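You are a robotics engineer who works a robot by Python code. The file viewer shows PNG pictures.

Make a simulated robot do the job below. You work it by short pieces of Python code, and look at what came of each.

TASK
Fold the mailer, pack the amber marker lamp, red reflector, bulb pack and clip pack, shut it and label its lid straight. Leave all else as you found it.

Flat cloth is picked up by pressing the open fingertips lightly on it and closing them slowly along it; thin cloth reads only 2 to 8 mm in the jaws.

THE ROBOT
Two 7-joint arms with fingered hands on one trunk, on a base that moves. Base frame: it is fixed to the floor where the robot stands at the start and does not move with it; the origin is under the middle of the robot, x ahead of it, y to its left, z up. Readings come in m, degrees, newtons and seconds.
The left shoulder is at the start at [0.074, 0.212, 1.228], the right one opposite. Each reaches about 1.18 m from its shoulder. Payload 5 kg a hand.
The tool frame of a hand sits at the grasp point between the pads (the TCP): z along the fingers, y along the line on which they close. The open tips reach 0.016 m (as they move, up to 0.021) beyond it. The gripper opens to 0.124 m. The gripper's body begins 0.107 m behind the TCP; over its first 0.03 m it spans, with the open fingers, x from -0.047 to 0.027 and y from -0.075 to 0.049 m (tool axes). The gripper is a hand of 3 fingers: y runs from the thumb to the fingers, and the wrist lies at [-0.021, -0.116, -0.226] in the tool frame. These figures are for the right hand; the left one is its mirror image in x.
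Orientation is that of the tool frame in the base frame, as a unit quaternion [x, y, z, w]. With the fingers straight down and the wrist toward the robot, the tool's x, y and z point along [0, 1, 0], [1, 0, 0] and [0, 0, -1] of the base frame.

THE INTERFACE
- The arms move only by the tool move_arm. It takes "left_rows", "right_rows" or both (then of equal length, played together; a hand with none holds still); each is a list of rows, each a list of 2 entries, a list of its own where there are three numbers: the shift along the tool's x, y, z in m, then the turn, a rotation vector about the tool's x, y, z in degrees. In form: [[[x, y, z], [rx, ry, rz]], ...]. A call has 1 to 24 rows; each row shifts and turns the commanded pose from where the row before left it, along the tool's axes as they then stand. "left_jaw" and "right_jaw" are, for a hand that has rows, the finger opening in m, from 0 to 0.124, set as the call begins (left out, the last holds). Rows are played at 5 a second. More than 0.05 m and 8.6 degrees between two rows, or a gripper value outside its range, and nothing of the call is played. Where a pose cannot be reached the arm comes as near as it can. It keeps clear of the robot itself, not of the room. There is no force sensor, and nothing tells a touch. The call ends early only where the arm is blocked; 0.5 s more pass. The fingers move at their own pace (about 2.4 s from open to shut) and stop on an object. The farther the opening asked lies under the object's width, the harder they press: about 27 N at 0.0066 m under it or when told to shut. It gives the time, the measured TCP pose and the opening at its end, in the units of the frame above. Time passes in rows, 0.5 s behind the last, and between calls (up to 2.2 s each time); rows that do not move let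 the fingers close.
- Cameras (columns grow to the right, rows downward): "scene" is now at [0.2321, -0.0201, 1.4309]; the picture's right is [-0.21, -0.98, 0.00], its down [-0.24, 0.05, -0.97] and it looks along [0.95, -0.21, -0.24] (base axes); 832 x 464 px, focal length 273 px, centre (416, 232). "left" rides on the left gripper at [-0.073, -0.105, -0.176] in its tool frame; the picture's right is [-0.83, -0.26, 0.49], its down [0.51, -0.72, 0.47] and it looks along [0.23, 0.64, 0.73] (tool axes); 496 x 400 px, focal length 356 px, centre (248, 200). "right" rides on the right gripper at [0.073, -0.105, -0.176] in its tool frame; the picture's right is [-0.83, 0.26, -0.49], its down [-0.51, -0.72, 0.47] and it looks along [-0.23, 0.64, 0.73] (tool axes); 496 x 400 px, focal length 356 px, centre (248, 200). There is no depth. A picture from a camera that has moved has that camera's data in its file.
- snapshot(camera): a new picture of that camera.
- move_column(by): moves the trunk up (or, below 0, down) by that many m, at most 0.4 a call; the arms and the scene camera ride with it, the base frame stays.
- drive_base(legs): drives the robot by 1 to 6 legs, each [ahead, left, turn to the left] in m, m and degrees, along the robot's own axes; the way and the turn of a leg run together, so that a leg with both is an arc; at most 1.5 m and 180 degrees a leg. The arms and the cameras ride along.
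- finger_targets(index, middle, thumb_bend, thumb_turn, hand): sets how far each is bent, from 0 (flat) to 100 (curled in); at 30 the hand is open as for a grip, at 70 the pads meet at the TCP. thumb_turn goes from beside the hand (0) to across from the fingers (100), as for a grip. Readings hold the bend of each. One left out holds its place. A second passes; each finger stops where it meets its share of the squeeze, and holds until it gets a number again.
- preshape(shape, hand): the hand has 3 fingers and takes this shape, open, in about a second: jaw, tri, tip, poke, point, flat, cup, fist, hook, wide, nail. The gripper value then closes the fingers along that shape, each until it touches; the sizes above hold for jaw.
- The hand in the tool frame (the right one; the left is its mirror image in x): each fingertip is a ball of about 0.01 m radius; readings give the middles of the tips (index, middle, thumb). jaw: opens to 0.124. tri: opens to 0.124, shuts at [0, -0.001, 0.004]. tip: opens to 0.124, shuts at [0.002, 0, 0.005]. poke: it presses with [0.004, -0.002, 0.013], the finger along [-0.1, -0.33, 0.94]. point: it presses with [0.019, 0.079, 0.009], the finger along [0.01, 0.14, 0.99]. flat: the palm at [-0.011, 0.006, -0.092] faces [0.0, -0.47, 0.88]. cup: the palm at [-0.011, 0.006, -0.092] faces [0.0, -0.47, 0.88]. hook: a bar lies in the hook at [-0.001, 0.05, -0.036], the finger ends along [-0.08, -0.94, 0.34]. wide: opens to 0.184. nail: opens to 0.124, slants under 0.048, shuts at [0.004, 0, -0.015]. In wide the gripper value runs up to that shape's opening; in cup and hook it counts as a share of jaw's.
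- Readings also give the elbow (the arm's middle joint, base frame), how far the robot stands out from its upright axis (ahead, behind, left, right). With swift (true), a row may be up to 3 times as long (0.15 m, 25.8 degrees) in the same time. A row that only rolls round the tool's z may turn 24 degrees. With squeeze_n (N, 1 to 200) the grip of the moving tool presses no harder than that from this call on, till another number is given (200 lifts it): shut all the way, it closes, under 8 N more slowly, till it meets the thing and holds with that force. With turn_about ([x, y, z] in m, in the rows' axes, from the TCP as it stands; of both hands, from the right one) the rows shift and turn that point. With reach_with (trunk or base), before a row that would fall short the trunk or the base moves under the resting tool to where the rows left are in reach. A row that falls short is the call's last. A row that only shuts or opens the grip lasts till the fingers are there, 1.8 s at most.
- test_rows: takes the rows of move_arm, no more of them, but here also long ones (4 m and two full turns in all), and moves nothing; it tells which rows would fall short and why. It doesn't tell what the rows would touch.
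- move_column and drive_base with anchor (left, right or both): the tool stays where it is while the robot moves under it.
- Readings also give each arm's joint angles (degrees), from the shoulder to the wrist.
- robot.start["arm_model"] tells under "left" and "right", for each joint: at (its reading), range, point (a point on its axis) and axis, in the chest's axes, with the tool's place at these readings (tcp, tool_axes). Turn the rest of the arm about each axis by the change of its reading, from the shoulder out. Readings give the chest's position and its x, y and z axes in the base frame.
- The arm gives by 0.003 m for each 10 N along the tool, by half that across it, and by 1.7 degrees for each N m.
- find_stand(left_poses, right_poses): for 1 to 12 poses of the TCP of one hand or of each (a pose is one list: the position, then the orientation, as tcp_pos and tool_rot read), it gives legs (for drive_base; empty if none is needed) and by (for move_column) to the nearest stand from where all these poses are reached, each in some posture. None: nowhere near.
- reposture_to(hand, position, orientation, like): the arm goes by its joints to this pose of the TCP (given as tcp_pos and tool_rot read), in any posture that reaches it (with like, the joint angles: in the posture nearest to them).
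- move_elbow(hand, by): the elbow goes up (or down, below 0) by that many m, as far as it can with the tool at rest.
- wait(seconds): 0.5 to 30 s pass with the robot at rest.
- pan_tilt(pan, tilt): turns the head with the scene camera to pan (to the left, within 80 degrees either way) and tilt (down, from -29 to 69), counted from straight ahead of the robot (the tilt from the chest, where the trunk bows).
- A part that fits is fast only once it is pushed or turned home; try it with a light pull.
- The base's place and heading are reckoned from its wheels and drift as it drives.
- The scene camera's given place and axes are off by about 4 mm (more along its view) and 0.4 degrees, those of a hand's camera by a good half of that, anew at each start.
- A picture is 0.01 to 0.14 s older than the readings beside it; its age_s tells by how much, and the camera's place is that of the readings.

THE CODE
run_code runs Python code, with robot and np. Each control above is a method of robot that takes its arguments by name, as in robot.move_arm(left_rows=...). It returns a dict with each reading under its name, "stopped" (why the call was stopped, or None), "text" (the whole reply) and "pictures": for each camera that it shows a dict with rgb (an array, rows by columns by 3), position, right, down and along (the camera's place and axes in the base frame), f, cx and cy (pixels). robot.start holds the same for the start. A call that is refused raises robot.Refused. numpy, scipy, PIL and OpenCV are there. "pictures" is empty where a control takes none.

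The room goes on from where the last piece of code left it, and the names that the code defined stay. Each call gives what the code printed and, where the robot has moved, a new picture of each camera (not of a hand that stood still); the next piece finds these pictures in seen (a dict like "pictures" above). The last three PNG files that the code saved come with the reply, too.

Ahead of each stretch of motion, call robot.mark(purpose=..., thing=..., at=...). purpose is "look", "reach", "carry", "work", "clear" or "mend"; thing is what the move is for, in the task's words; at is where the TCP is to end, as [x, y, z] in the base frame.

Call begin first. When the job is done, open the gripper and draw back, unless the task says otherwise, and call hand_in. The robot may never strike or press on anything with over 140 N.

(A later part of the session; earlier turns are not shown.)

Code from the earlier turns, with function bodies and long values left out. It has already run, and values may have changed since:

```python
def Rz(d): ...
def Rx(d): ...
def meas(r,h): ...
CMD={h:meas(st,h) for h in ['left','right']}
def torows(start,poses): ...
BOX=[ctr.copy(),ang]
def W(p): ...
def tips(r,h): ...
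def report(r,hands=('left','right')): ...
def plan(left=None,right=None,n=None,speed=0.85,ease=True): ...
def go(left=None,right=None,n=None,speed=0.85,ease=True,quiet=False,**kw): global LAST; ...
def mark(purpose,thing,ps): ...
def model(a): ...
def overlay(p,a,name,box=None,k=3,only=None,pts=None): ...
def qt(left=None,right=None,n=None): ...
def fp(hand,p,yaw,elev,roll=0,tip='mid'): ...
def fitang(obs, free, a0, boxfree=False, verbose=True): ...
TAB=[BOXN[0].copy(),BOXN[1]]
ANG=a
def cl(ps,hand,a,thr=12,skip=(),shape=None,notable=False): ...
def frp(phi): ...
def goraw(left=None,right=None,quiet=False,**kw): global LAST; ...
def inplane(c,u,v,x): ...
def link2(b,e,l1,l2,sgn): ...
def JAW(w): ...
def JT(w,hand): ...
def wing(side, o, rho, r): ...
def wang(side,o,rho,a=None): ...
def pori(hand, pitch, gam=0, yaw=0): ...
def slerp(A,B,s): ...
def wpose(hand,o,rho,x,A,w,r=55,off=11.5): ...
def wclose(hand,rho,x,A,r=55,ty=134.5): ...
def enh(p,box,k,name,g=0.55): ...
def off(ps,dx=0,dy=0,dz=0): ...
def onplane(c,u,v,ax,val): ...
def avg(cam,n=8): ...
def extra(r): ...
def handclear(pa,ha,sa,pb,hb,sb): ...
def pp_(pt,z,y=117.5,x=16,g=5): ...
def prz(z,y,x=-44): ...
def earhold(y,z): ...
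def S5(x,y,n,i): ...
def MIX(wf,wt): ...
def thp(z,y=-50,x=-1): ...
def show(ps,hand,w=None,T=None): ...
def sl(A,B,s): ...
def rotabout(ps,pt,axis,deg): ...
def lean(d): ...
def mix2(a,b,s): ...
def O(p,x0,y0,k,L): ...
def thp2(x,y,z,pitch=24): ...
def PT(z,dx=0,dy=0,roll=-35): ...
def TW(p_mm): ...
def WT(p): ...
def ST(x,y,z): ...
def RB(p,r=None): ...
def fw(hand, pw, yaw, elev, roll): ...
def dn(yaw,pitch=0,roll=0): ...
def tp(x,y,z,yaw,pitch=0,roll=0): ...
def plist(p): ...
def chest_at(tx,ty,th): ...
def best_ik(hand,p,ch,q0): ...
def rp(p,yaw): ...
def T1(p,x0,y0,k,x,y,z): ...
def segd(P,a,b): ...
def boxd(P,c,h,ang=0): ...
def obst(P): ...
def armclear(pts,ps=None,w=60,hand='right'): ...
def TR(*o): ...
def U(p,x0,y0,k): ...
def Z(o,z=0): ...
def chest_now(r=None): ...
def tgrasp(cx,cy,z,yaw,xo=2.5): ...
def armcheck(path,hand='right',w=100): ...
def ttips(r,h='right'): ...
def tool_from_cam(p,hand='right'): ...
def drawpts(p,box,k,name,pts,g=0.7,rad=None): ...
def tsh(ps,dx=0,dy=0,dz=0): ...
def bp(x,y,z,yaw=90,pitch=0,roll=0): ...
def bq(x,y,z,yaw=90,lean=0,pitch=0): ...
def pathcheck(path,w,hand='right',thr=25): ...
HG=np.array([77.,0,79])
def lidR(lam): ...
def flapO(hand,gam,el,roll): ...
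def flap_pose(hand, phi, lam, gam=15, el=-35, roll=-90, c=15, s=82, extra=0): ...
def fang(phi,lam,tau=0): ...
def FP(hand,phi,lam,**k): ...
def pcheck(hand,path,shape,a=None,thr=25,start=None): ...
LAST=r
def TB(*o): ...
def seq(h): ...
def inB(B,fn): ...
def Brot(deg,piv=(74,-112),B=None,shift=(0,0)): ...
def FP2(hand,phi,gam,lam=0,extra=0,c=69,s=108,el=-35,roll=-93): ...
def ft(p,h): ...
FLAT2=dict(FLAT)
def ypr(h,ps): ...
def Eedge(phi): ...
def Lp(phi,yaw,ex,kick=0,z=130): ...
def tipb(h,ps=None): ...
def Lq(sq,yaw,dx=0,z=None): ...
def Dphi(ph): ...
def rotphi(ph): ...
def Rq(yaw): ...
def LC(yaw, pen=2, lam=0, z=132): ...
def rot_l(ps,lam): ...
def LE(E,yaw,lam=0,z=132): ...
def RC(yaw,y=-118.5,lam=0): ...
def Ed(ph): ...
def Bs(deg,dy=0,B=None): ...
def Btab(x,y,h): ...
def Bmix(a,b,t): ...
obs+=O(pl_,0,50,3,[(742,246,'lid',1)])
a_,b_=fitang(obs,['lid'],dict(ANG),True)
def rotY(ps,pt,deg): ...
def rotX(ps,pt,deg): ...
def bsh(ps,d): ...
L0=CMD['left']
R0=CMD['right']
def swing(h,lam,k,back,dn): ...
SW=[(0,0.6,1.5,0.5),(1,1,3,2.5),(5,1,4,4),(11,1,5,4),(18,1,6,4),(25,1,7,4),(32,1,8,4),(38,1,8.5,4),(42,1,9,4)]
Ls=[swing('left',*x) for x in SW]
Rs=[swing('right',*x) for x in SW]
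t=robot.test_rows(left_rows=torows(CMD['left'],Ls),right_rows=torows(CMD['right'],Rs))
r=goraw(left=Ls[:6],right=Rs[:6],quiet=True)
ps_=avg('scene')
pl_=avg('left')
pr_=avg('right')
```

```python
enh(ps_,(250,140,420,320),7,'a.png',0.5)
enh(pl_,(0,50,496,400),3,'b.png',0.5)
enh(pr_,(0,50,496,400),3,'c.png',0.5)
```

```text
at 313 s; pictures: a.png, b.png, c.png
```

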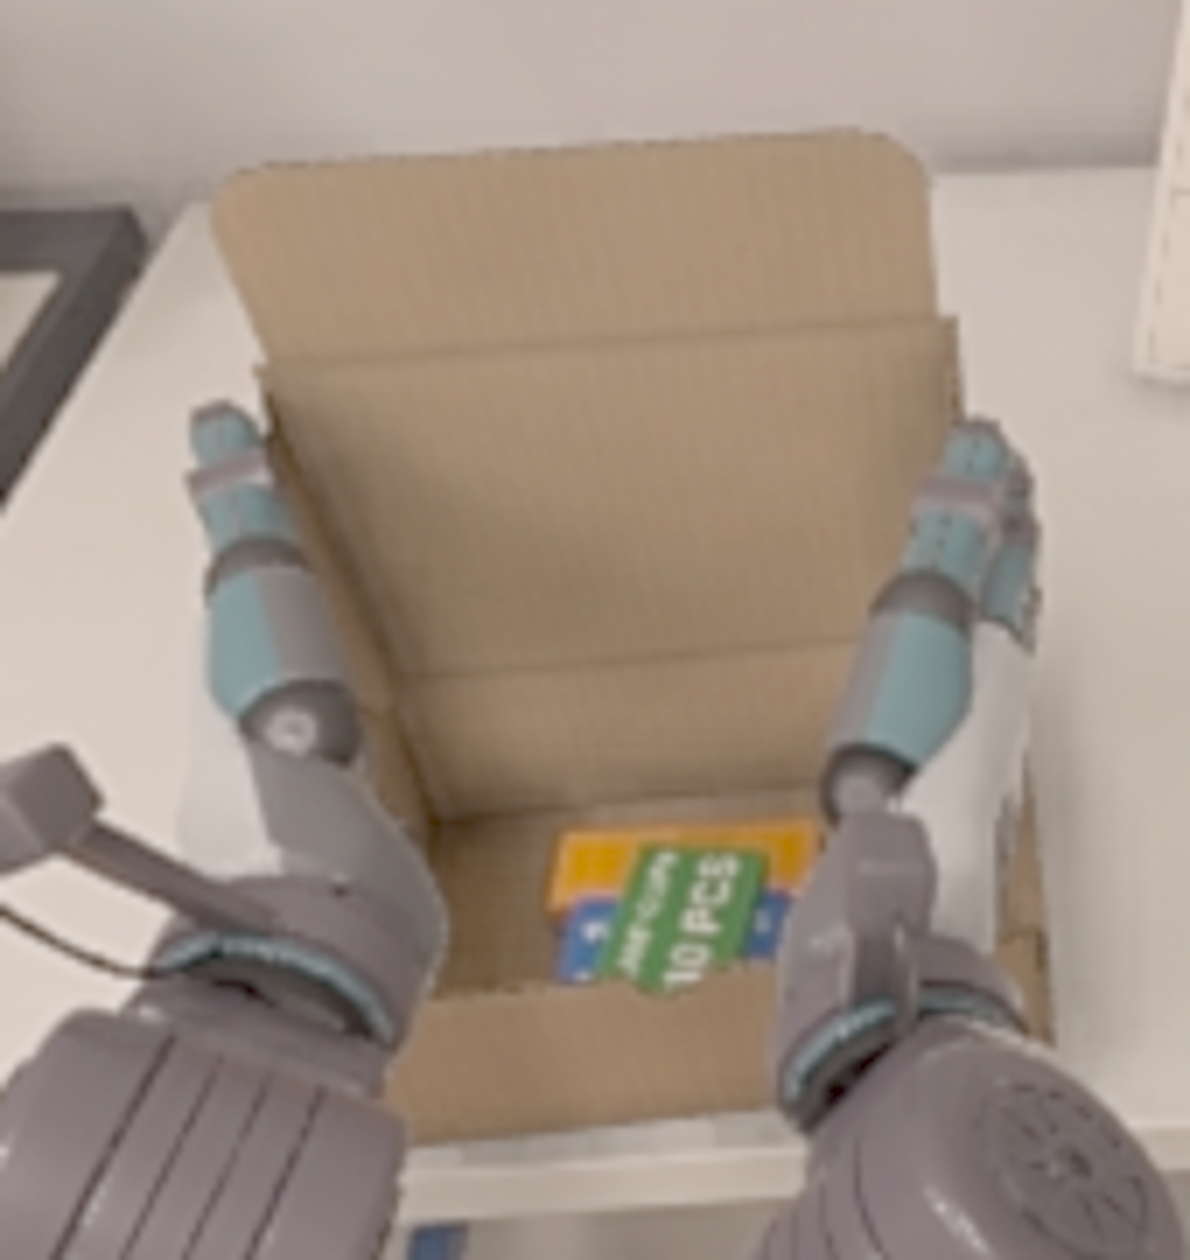

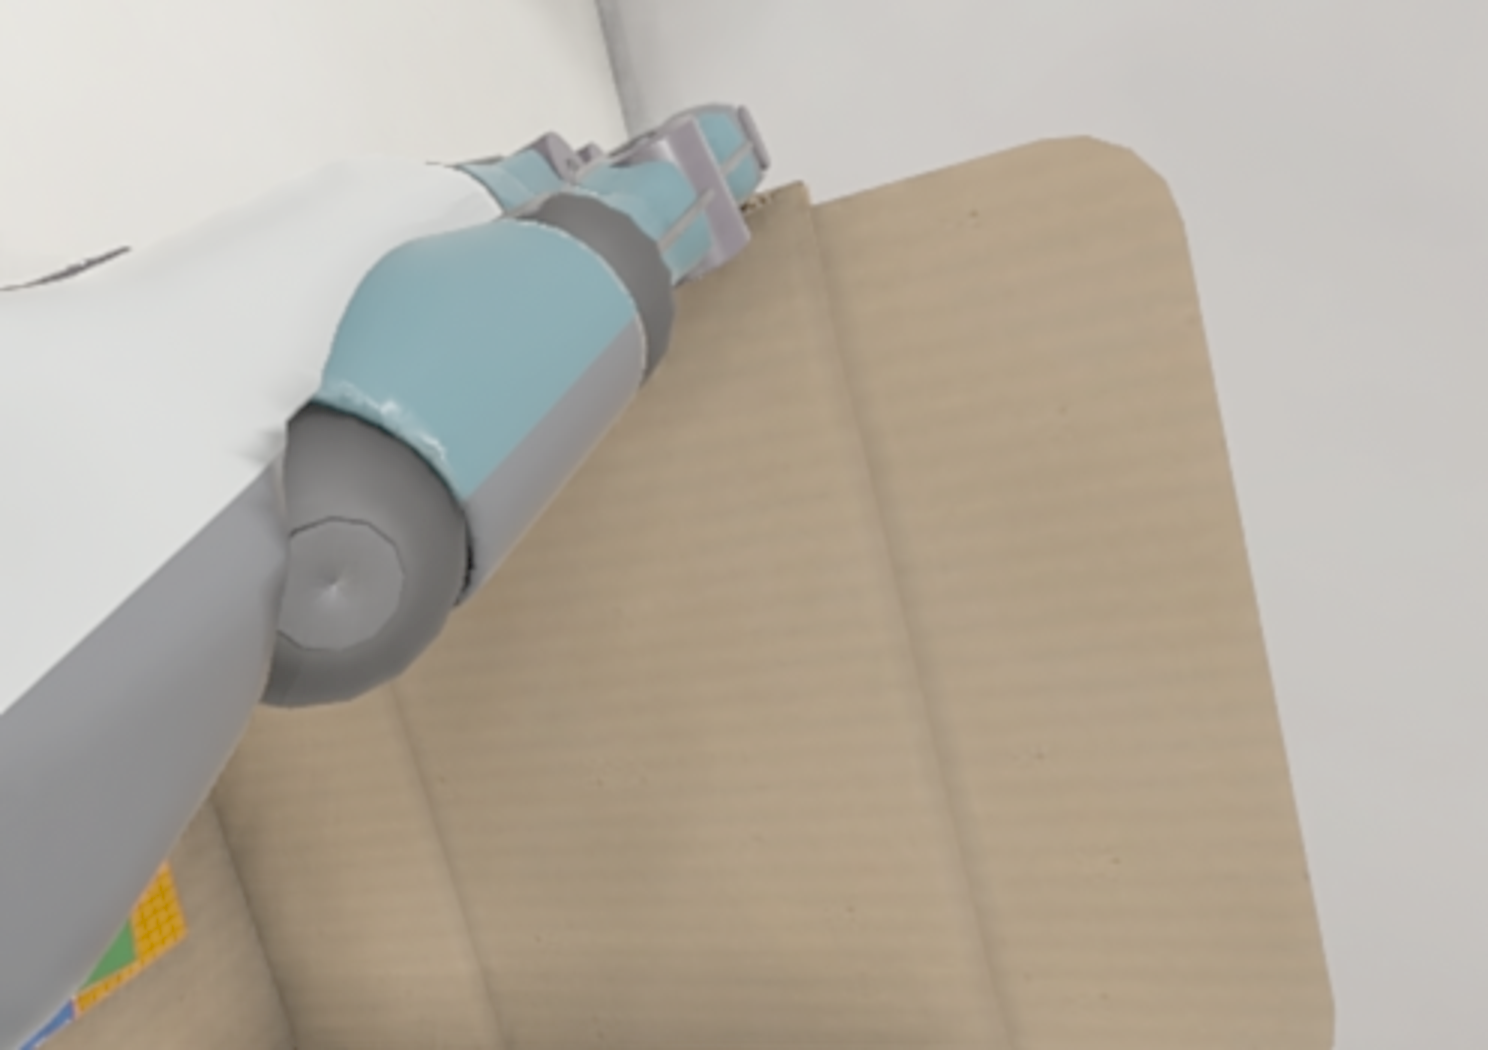

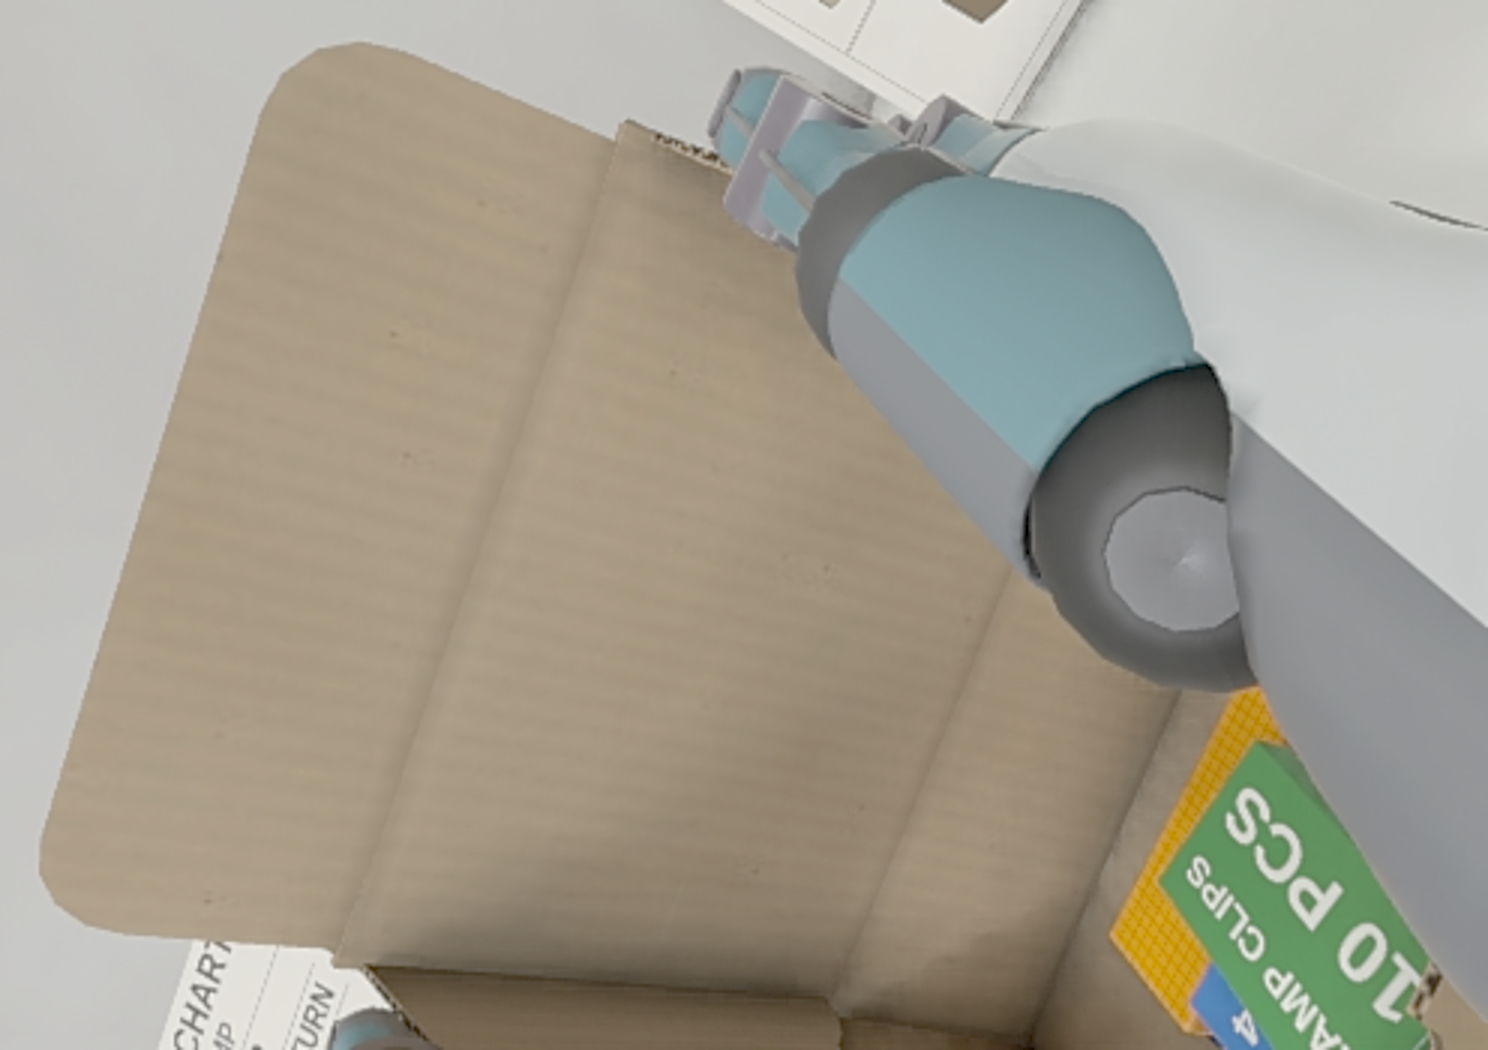

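```python
obs=O(ps_,250,140,7,[(1052,1043,'front',6),(1043,935,'front',5),(657,1000,'front',3),(256,368,'lid',1),(957,317,'lid',2),(400,682,'lid',0)])
obs+=O(pr_,0,50,3,[(622,120,'lid',2),(333,966,'lid',1),(835,1000,'lid',0)])
obs+=O(pl_,0,50,3,[(803,181,'lid',1)])
a_,b_=fitang(obs,['lid'],dict(ANG,lid=8),True)
BOX[:]=b_;ANG.update(a_);B9=[BOX[0].copy(),BOX[1]]
print(WT(BOX[0]).round(1),BOX[1]-TAB[1])
overlay(ps_,ANG,'a.png',(250,140,420,320),7)
overlay(pl_,ANG,'b.png',None,2)
overlay(pr_,ANG,'c.png',None,2)
report(LAST)
print(cl(meas(LAST,'left'),'left',ANG,15,shape=FLAT2),cl(meas(LAST,'right'),'right',ANG,15,shape=FLAT2))
Ri=lidR(ANG['lid']).T
for h in ('left','right'): print(h,[(Ri@(t_-HG)).round(1).tolist() for t_ in tips(LAST,h)],ypr(h,CMD[h]))
```

```text
{'lid': np.float64(8.3), 'dx': np.float64(-10.7), 'dy': np.float64(2.9), 'rot': np.float64(2.0)} res [ 1.   3.7  1.1 -1.1  4.  -1.4 -0.2  1.4  0.6  0.4 -1.1 -0.5  1.3 -2.7 -1.4  3.  -2.8 -1.7  7.2 -3.8]
[  63.4 -154.3    0. ] 4.060078914786999
t 312.6 stopped None
left tcp [ 26.1  17.4 195.1] err [-0.8  1.3  1.5] [-0.3  0.3  0.5] w 0.0 flat [0.0, 0.0, 32.0, 1.0]
   tips [[89.5, 122.7, 171.4], [97.9, 118.1, 138.8], [40.0, 117.2, 215.1]] tool [[-0.017, 0.12, -0.0315], [0.0142, 0.1325, -0.0269], [-0.0509, 0.0689, -0.0567]]
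   q [27.6, 21.8, -10.8, 131.1, -12.7, -44.8, 140.1] elb [0.303, 0.4018, 0.7803]
right tcp [ -5.8 -12.4 177.7] err [ 1.5 -1.3  1.8] [-0.1 -0.7 -1. ] w 0.119 flat [0.0, 0.0, 70.0, 0.0]
   tips [[54.4, -120.5, 164.4], [63.7, -118.3, 132.6], [4.6, -110.6, 207.4]] tool [[0.016, 0.1194, -0.0313], [-0.0144, 0.1313, -0.0253], [0.0505, 0.069, -0.0577]]
   q [46.2, 12.7, -49.3, 121.0, -32.4, -55.5, 149.8] elb [0.5005, -0.2574, 0.7857]
[(-11, 'palmA', 'dL'), (-7, 'mid', 'dL'), (-6, 'mid', 'lid'), (-5, 'palmB', 'dL'), (-2, 'idx', 'dL'), (-2, 'idx', 'lid')] [(-1, 'mid', 'dR'), (0, 'idx', 'dR'), (0, 'mid', 'lid'), (3, 'idx', 'lid'), (4, 'thumb', 'dR')]
left [[25.8, 122.7, 89.6], [29.3, 118.1, 56.2], [-16.9, 117.2, 140.0]] [  14.4  -11.5 -106. ]
right [[-10.0, -120.5, 87.8], [-5.4, -118.3, 55.0], [-53.1, -110.6, 137.5]] [ -17.   -10.  -100.8]
at 313 s; pictures: a.png, b.png, c.png
```

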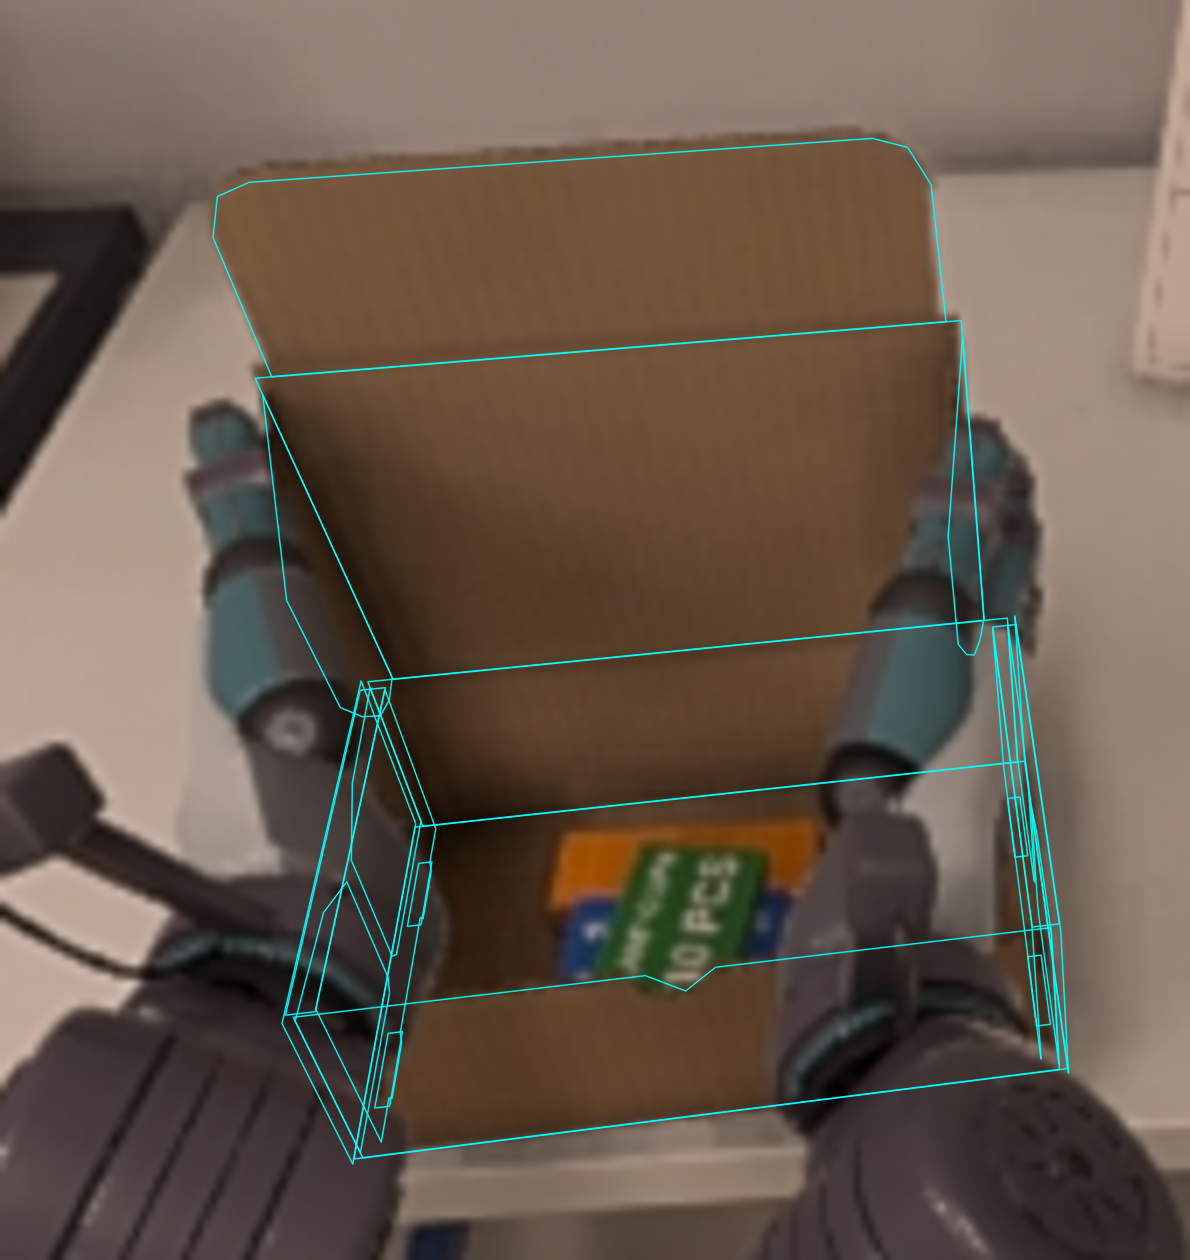

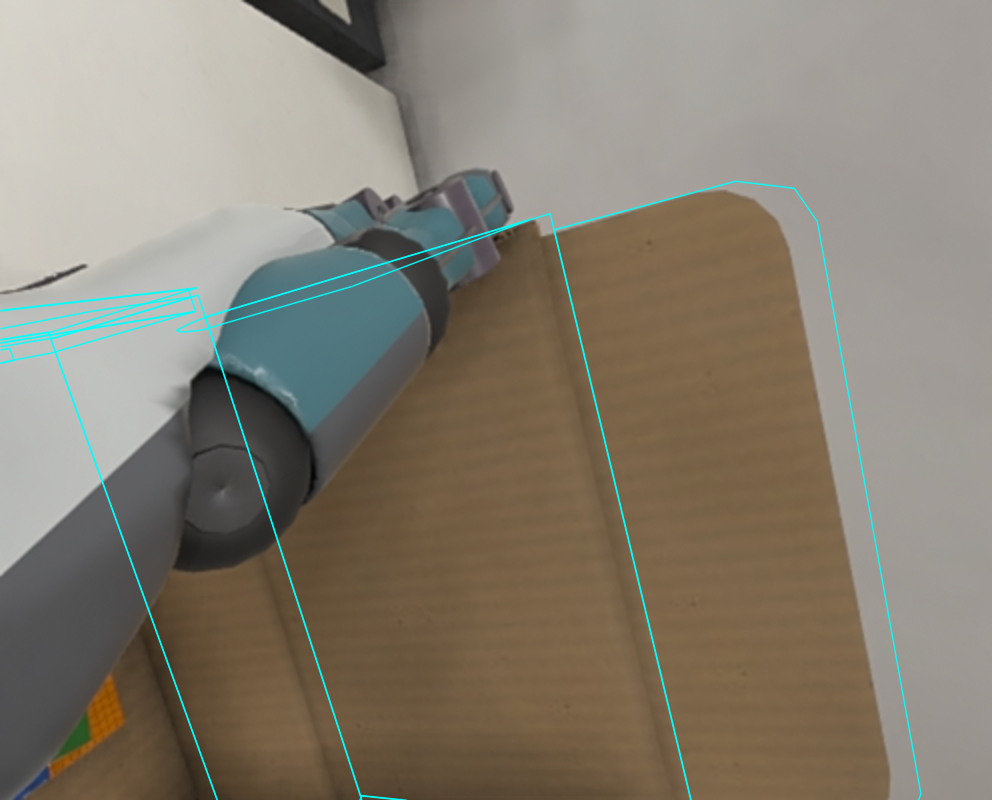

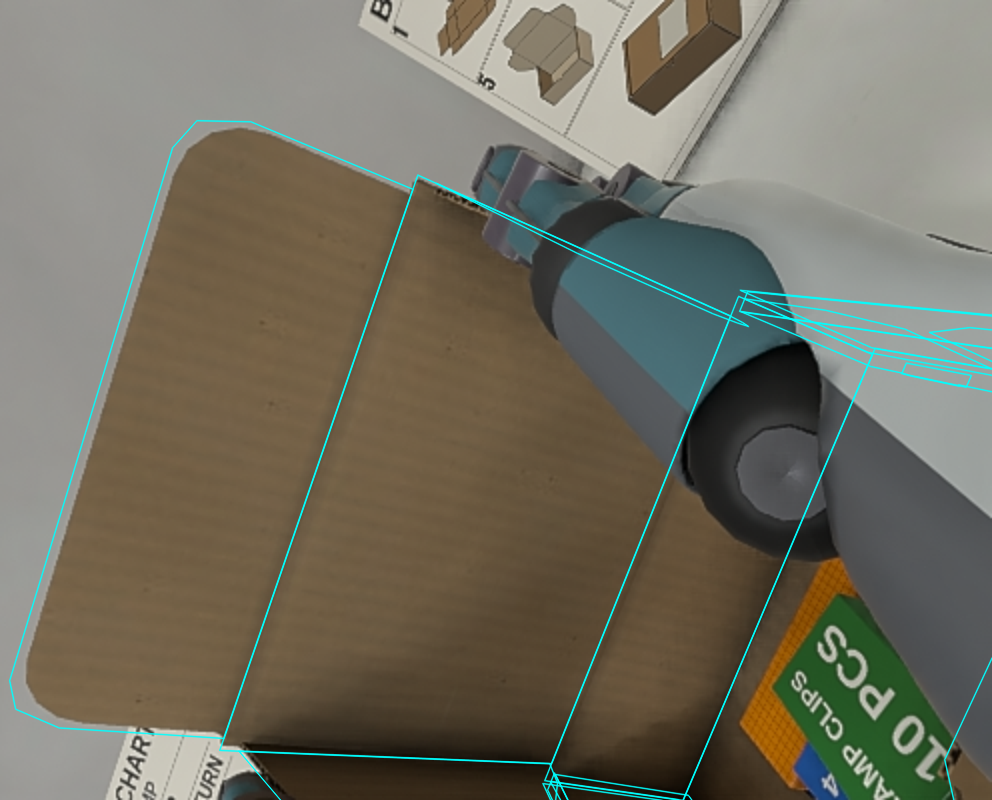

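```python
obs=O(ps_,250,140,7,[(657,1000,'front',3),(256,368,'lid',1),(957,317,'lid',2),(400,682,'lid',0),(1043,935,'front',5)])
obs+=O(pr_,0,50,3,[(622,120,'lid',2),(333,966,'lid',1),(835,1000,'lid',0)])
a_,b_=fitang(obs,['lid'],dict(ANG,lid=8),True)
BOX[:]=b_;ANG.update(a_);B9=[BOX[0].copy(),BOX[1]]
print(WT(BOX[0]).round(1),BOX[1]-TAB[1]);report(LAST)
def GL(y,lam=0,x=96,z=150,el=-33,yaw=19,roll=-93): return rot_l(fp('left',[x,y,z],yaw,el,roll),lam)
def GR(y,lam=0,x=90,z=153,el=-33,yaw=-17,roll=-93): return rot_l(fp('right',[x,-y,z],yaw,el,roll),lam)
Lr=[bsh(CMD['left'],[0,7,2]),GL(129)];Rr=[bsh(CMD['right'],[0,-6,2]),GR(128)]
P_,n=plan(Lr,Rr);print(n,qt(Lr,Rr))
for pL,pR in zip(P_['left'],P_['right']): print(cl(pL,'left',fang(92,2),6,shape=FLAT2),cl(pR,'right',fang(92,2),6,shape=FLAT2),handclear(pL,'left',FLAT2,pR,'right',FLAT2)[0])
lams=[0,0,4,10,17,24,31,38,44]
Lt=[GL(112,l_) for l_ in lams];Rt=[GR(112,l_) for l_ in lams]
t=robot.test_rows(left_rows=torows(CMD['left'],[Lr[-1]]+Lt),right_rows=torows(CMD['right'],[Rr[-1]]+Rt));print(t['text'])
print(cl(Lt[-1],'left',fang(97,44),25,shape=FLAT2),cl(Rt[-1],'right',fang(97,44),25,shape=FLAT2),handclear(Lt[-1],'left',FLAT2,Rt[-1],'right',FLAT2)[0])
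```

```text
{'lid': np.float64(6.0), 'dx': np.float64(-3.7), 'dy': np.float64(2.5), 'rot': np.float64(-1.2)} res [ 2.1  0.1 -0.4 -0.1  0.   0.2 -1.5 -0.1 -0.5  1.2 -0.3 -1.5 -2.2 -0.  -2.6  0. ]
[  59.6 -152.1    0. ] 2.832143137886188
t 312.6 stopped None
left tcp [ 29.5  15.5 195.1] err [-0.8  1.3  1.5] [-0.3  0.3  0.5] w 0.0 flat [0.0, 0.0, 32.0, 1.0]
   tips [[90.6, 122.2, 171.4], [99.1, 117.8, 138.8], [41.2, 115.6, 215.1]] tool [[-0.017, 0.12, -0.0315], [0.0142, 0.1325, -0.0269], [-0.0509, 0.0689, -0.0567]]
   q [27.6, 21.8, -10.8, 131.1, -12.7, -44.8, 140.1] elb [0.303, 0.4018, 0.7803]
right tcp [ -1.8 -14.9 177.7] err [ 1.5 -1.3  1.8] [-0.1 -0.7 -1. ] w 0.119 flat [0.0, 0.0, 70.0, 0.0]
   tips [[60.7, -121.7, 164.4], [69.9, -119.3, 132.6], [10.7, -112.9, 207.4]] tool [[0.016, 0.1194, -0.0313], [-0.0144, 0.1313, -0.0253], [0.0505, 0.069, -0.0577]]
   q [46.2, 12.7, -49.3, 121.0, -32.4, -55.5, 149.8] elb [0.5005, -0.2574, 0.7857]
5 (5, 'ok')
[(-6, 'mid', 'dL'), (-6, 'palmA', 'dL'), (-2, 'palmB', 'dL'), (-1, 'idx', 'dL'), (-1, 'mid', 'lid'), (2, 'thumb', 'dL')] [(-1, 'mid', 'dR'), (1, 'idx', 'dR'), (3, 'thumb', 'dR'), (4, 'mid', 'lid')] (75, 'wrist', 'wrist')
[(-8, 'palmA', 'dL'), (-4, 'mid', 'dL'), (-3, 'palmB', 'dL'), (0, 'idx', 'dL'), (1, 'mid', 'lid'), (4, 'idx', 'lid')] [(0, 'mid', 'dR'), (2, 'idx', 'dR'), (5, 'mid', 'lid'), (6, 'idx', 'lid')] (80, 'wrist', 'wrist')
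[(-9, 'palmA', 'dL'), (-2, 'mid', 'dL'), (2, 'idx', 'dL'), (3, 'mid', 'lid'), (5, 'idx', 'lid'), (5, 'palmB', 'dL')] [(1, 'mid', 'dR'), (4, 'idx', 'dR'), (5, 'mid', 'lid'), (5, 'palmA', 'dR')] (85, 'wrist', 'wrist')
[(-9, 'palmA', 'dL'), (-1, 'mid', 'dL'), (4, 'idx', 'dL'), (5, 'mid', 'lid'), (6, 'thumb', 'lid')] [(-1, 'palmA', 'dR'), (2, 'mid', 'dR'), (5, 'idx', 'dR'), (6, 'mid', 'lid')] (88, 'wrist', 'wrist')
[(-5, 'palmA', 'dL'), (1, 'mid', 'dL'), (4, 'thumb', 'tuck'), (5, 'idx', 'dL')] [(1, 'palmA', 'dR'), (3, 'mid', 'dR'), (6, 'idx', 'dR')] (90, 'wrist', 'wrist')
every row is in reach
left fingertips at the last pose, as now bent (base frame): [[0.893, 0.352, 0.992], [0.911, 0.356, 0.963], [0.834, 0.331, 1.015]]
right fingertips at the last pose, as now bent (base frame): [[0.936, 0.128, 0.99], [0.954, 0.134, 0.963], [0.874, 0.12, 1.014]]
[(-11, 'mid', 'dL'), (-10, 'idx', 'dL'), (-8, 'thumb', 'tuck'), (-7, 'idx', 'lid'), (-7, 'mid', 'lid'), (-7, 'palmA', 'dL')] [(-9, 'idx', 'dR'), (-9, 'mid', 'dR'), (-8, 'mid', 'lid'), (-7, 'idx', 'lid'), (-2, 'thumb', 'tuck'), (-1, 'palmA', 'dR')] (57, 'wrist', 'wrist')
at 313 s; pictures: scene
```

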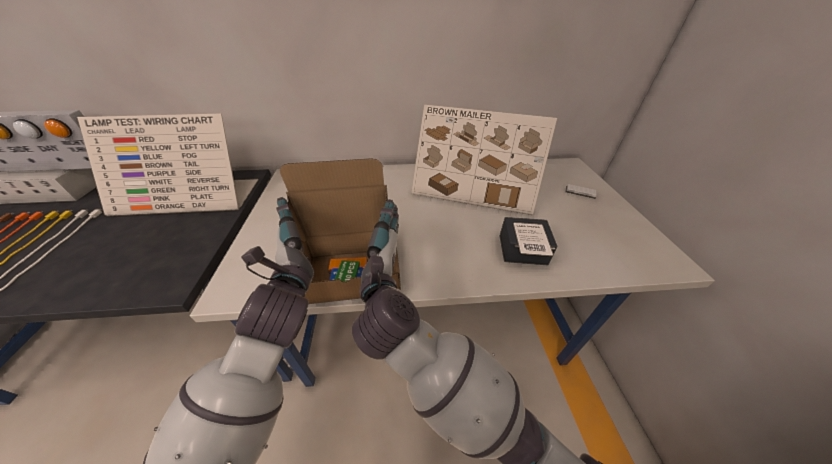

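```python
Lr=[bsh(CMD['left'],[0,7,2]),GL(127,roll=-96)];Rr=[bsh(CMD['right'],[0,-6,2]),GR(126)]
mark('mend','mailer lid',Lr[-1])
r=go(left=Lr,right=Rr,n=6,quiet=True)
ANG.update(lid=0)
report(r)
ps_=avg('scene');pl_=avg('left');pr_=avg('right')
overlay(ps_,ANG,'a.png',(250,130,420,310),7)
overlay(pl_,ANG,'b.png',(0,50,496,400),3)
overlay(pr_,ANG,'c.png',(0,50,496,400),3)
```

```text
t 314.4 stopped None
left tcp [ 52.3  25.7 226.7] err [ 0.3  0.7 -0.3] [-0.   0.  -0.2] w 0.1191 flat [0.0, 2.0, 71.0, 0.0]
   tips [[100.4, 130.0, 185.4], [96.3, 120.6, 151.2], [71.7, 125.8, 243.1]] tool [[-0.0176, 0.117, -0.03], [0.0154, 0.1265, -0.0203], [-0.0507, 0.069, -0.0578]]
   q [44.4, 27.9, -11.5, 133.6, 11.3, -81.3, 136.5] elb [0.4235, 0.4553, 0.8285]
right tcp [ 41.  -23.3 225.8] err [ 0.4  0.4 -0.5] [ 0.1  0.1 -0. ] w 0.119 flat [0.0, 0.0, 70.0, 0.0]
   tips [[95.1, -128.1, 186.1], [93.0, -120.2, 153.7], [66.9, -121.1, 246.0]] tool [[0.016, 0.1194, -0.0313], [-0.0139, 0.1292, -0.0201], [0.0505, 0.069, -0.0577]]
   q [60.6, 7.6, -42.2, 121.5, -0.3, -84.7, 138.3] elb [0.6083, -0.2091, 0.8412]
at 315 s; pictures: scene, right, left, a.png, b.png, c.png
```

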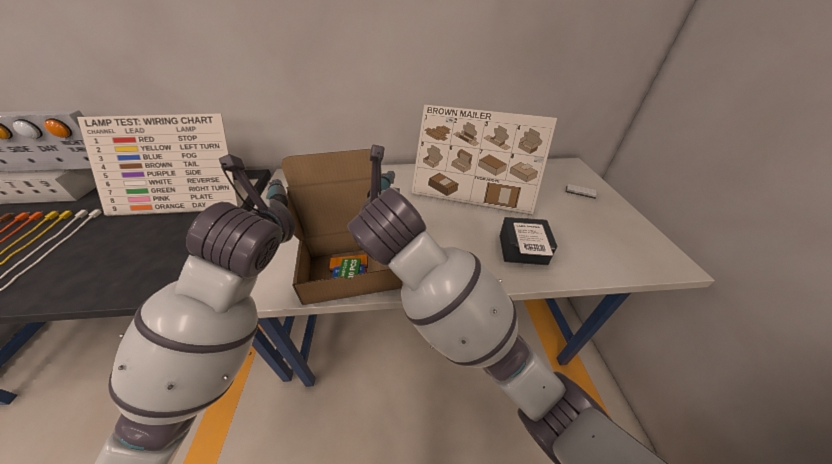

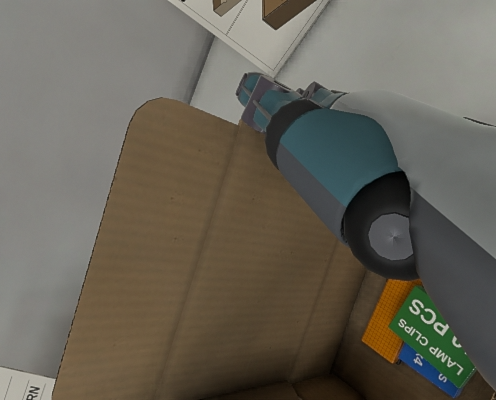

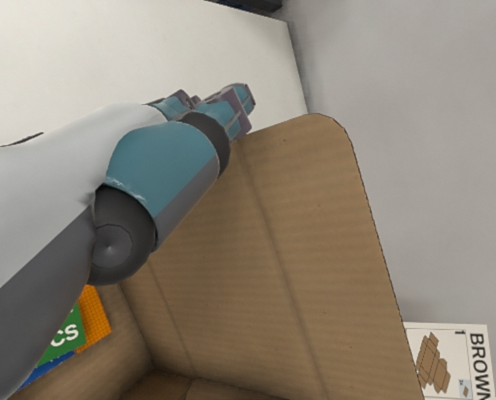

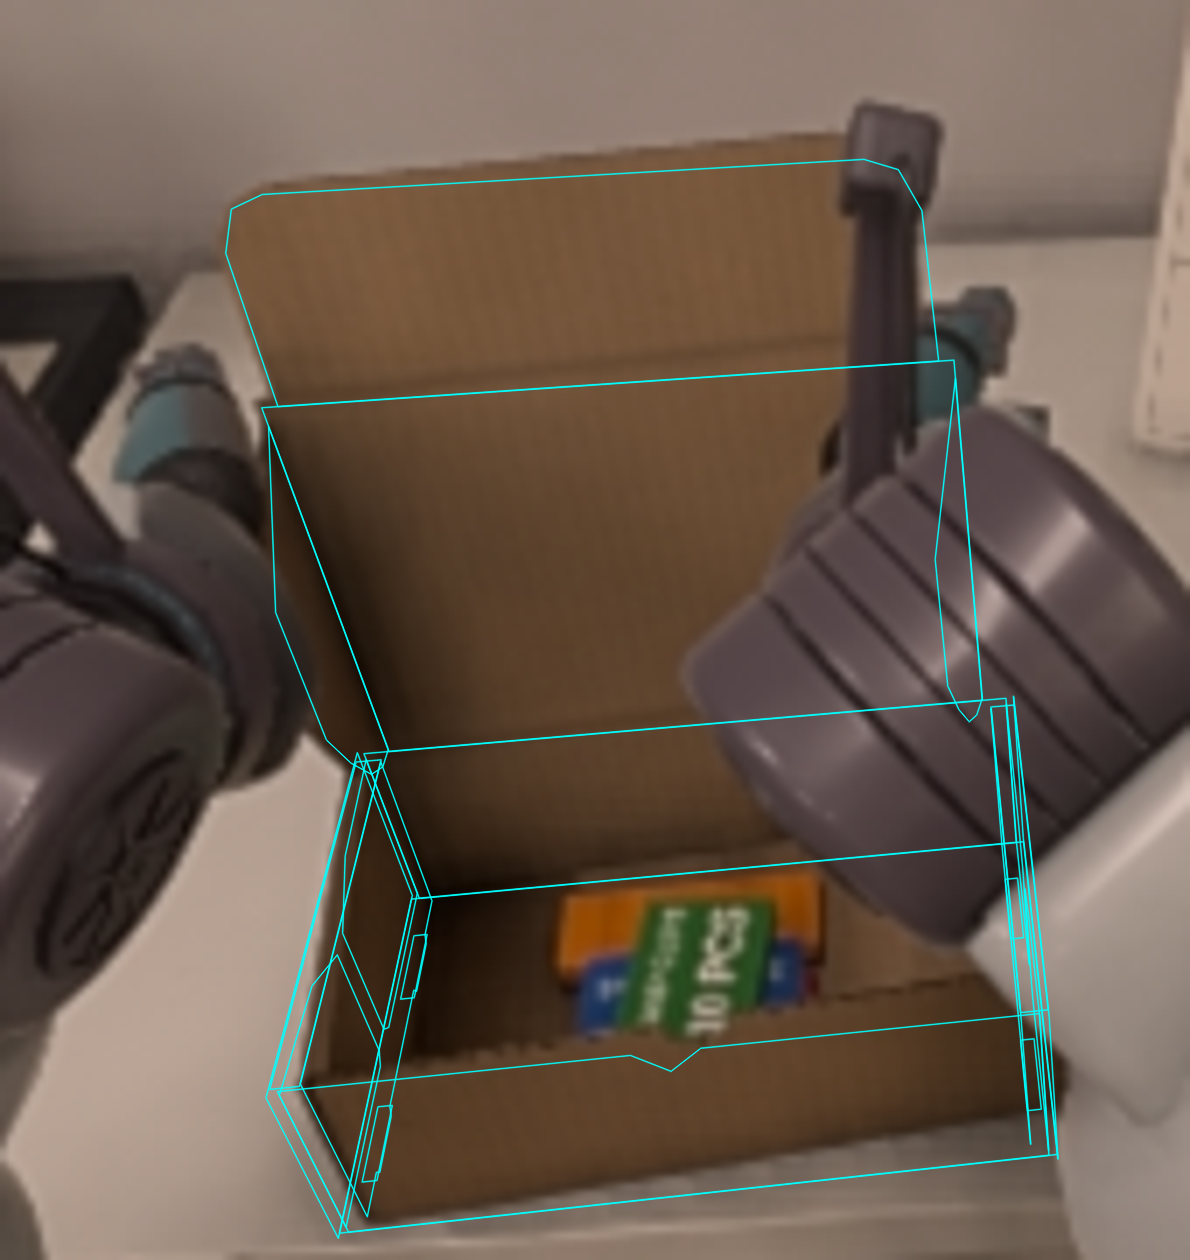

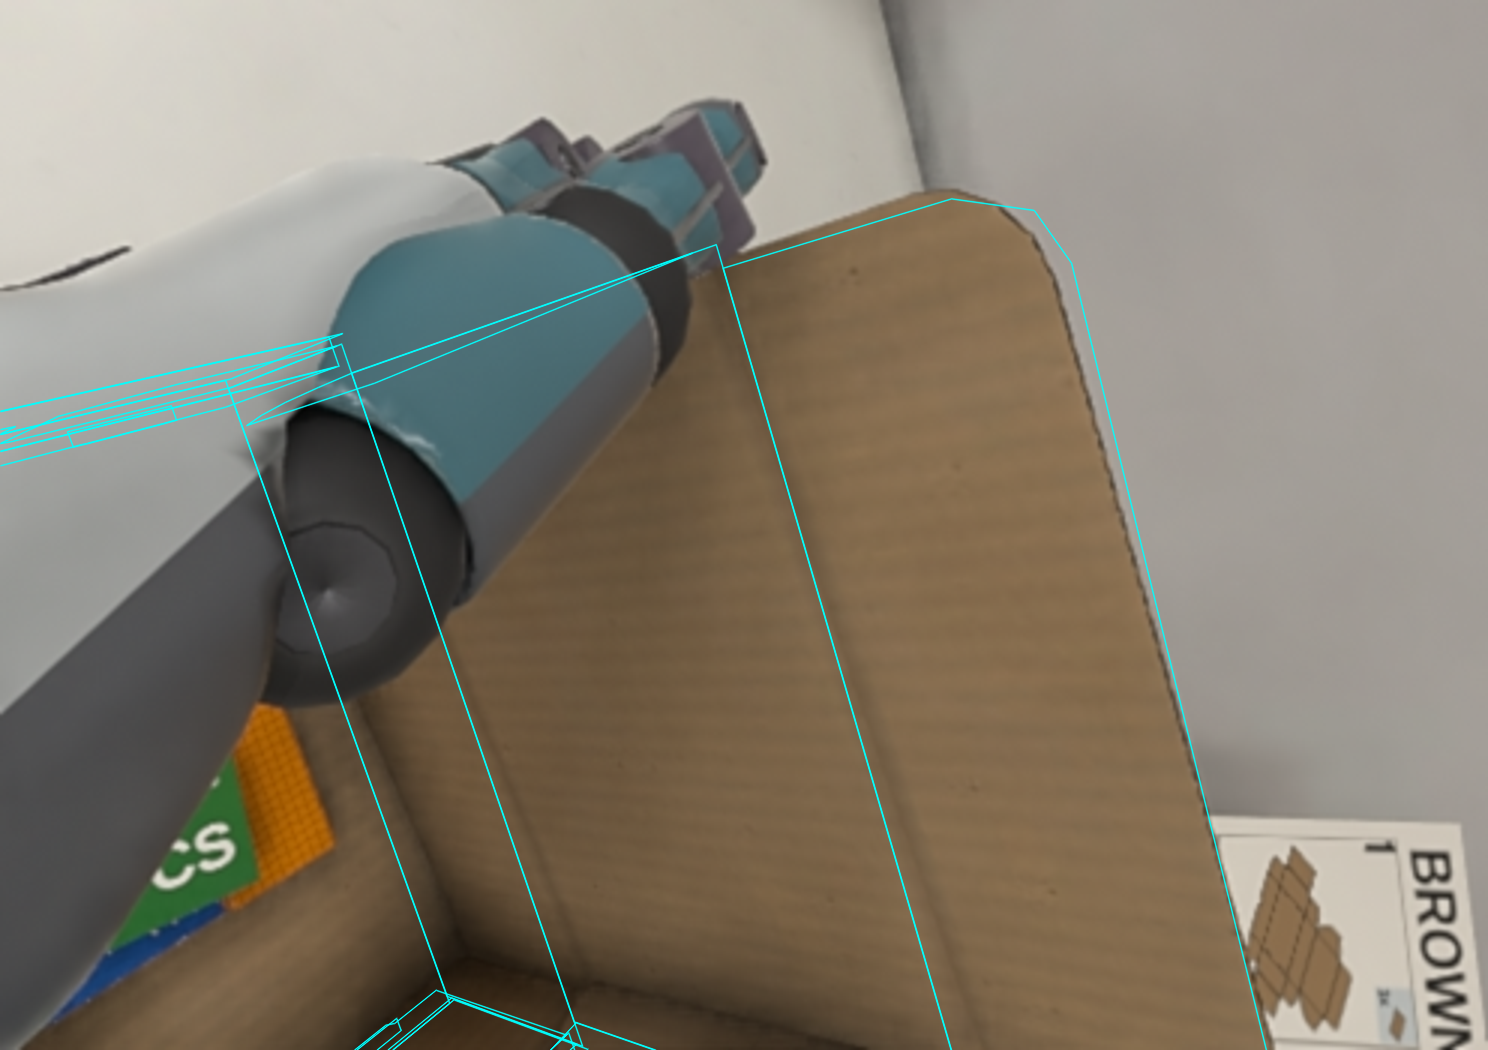

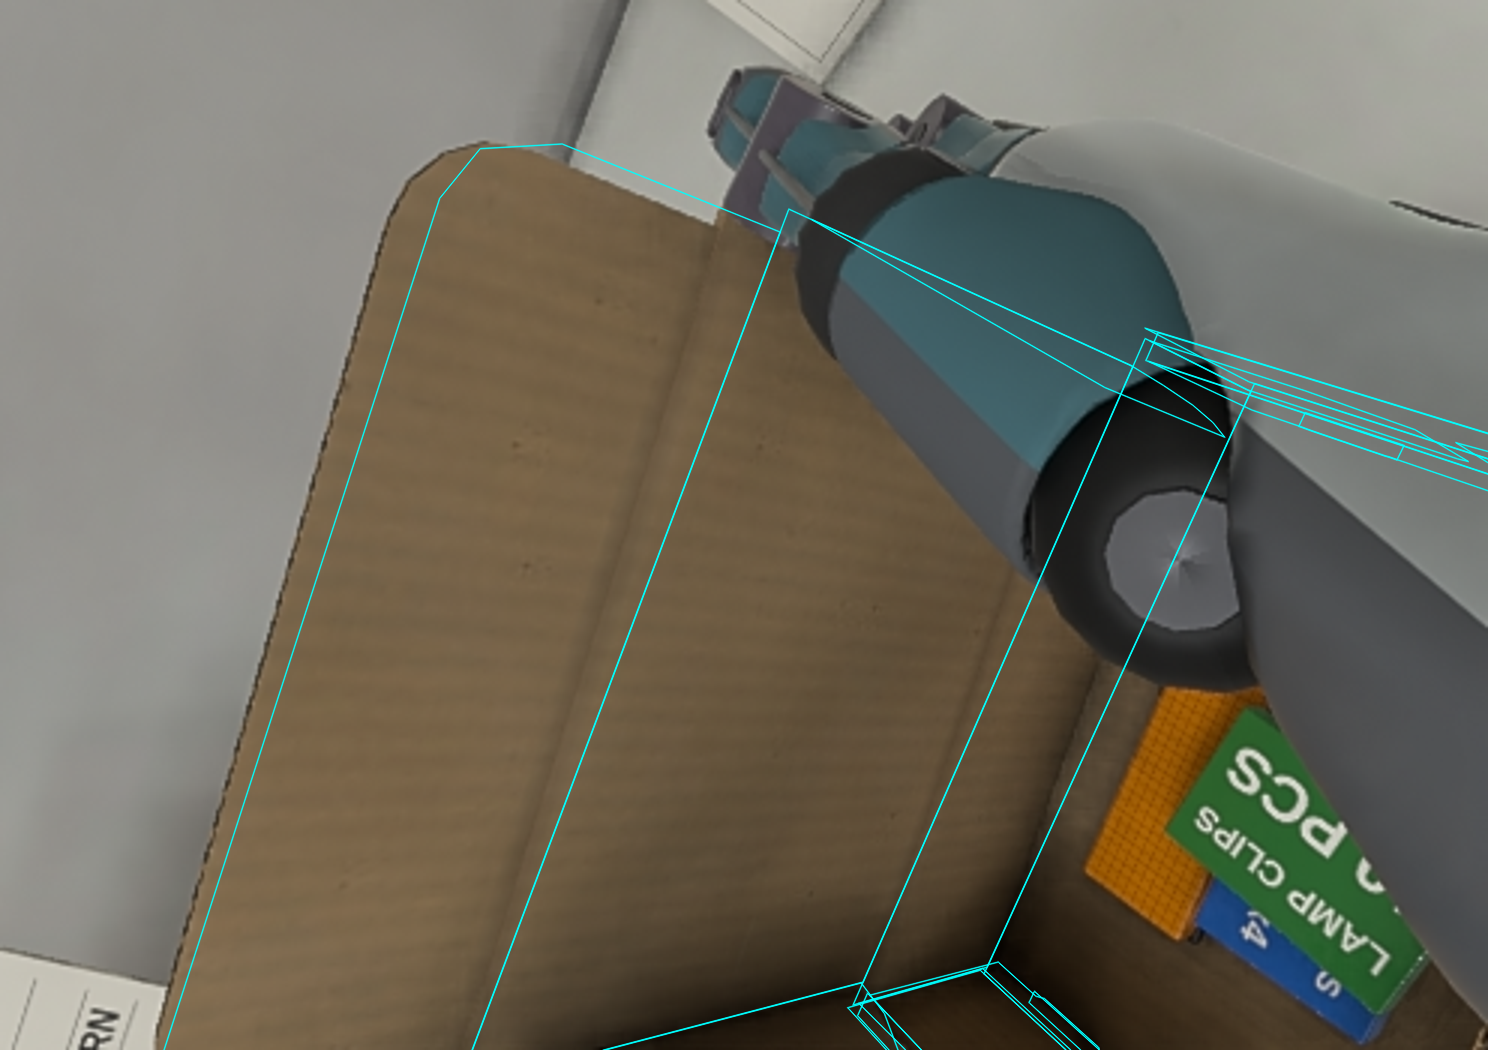

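```python
obs=O(ps_,250,130,7,[(370,1222,'front',0),(302,1085,'front',1),(258,402,'lid',1),(385,745,'lid',0)])
obs+=O(pr_,0,50,3,[(716,226,'tuck',7),(868,982,'lid',0)])
obs+=O(pl_,0,50,3,[(590,985,'lid',3)])
a_,b_=fitang(obs,['lid'],dict(ANG,lid=0),True)
BOX[:]=b_;ANG.update(a_);B10=[BOX[0].copy(),BOX[1]]
print(WT(BOX[0]).round(1),BOX[1]-TAB[1]);report(LAST)
overlay(ps_,ANG,'a.png',(250,130,420,310),7)
overlay(pl_,ANG,'b.png',None,2)
overlay(pr_,ANG,'c.png',None,2)
print(ypr('left',CMD['left']),ypr('right',CMD['right']),tipb('left'),tipb('right'))
```

```text
{'lid': np.float64(-3.6), 'dx': np.float64(6.1), 'dy': np.float64(-2.2), 'rot': np.float64(3.3)} res [-0.2  1.3 -0.4  0.8  0.2 -1.2 -0.3  1.   0.4 -0.2 -2.4  1.8  2.7  1.8]
[  65.7 -154.     0. ] 6.086138707760984
t 314.4 stopped None
left tcp [ 47.8  25.2 226.7] err [ 0.3  0.7 -0.3] [-0.   0.  -0.2] w 0.1191 flat [0.0, 2.0, 71.0, 0.0]
   tips [[101.6, 126.6, 185.4], [97.1, 117.5, 151.2], [72.7, 124.1, 243.1]] tool [[-0.0176, 0.117, -0.03], [0.0154, 0.1265, -0.0203], [-0.0507, 0.069, -0.0578]]
   q [44.4, 27.9, -11.5, 133.6, 11.3, -81.3, 136.5] elb [0.4235, 0.4553, 0.8285]
right tcp [ 33.6 -23.1 225.8] err [ 0.4  0.4 -0.5] [ 0.1  0.1 -0. ] w 0.119 flat [0.0, 0.0, 70.0, 0.0]
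   tips [[81.8, -130.8, 186.1], [80.0, -122.8, 153.7], [54.0, -122.2, 246.0]] tool [[0.016, 0.1194, -0.0313], [-0.0139, 0.1292, -0.0201], [0.0505, 0.069, -0.0577]]
   q [60.6, 7.6, -42.2, 121.5, -0.3, -84.7, 138.3] elb [0.6083, -0.2091, 0.8412]
[ 15.7 -33.  -96. ] [-20.3 -33.  -93. ] [ 97.10927178 123.8478761  150.        ] [  76.75805548 -128.40364123  153.        ]
at 315 s; pictures: a.png, b.png, c.png
```

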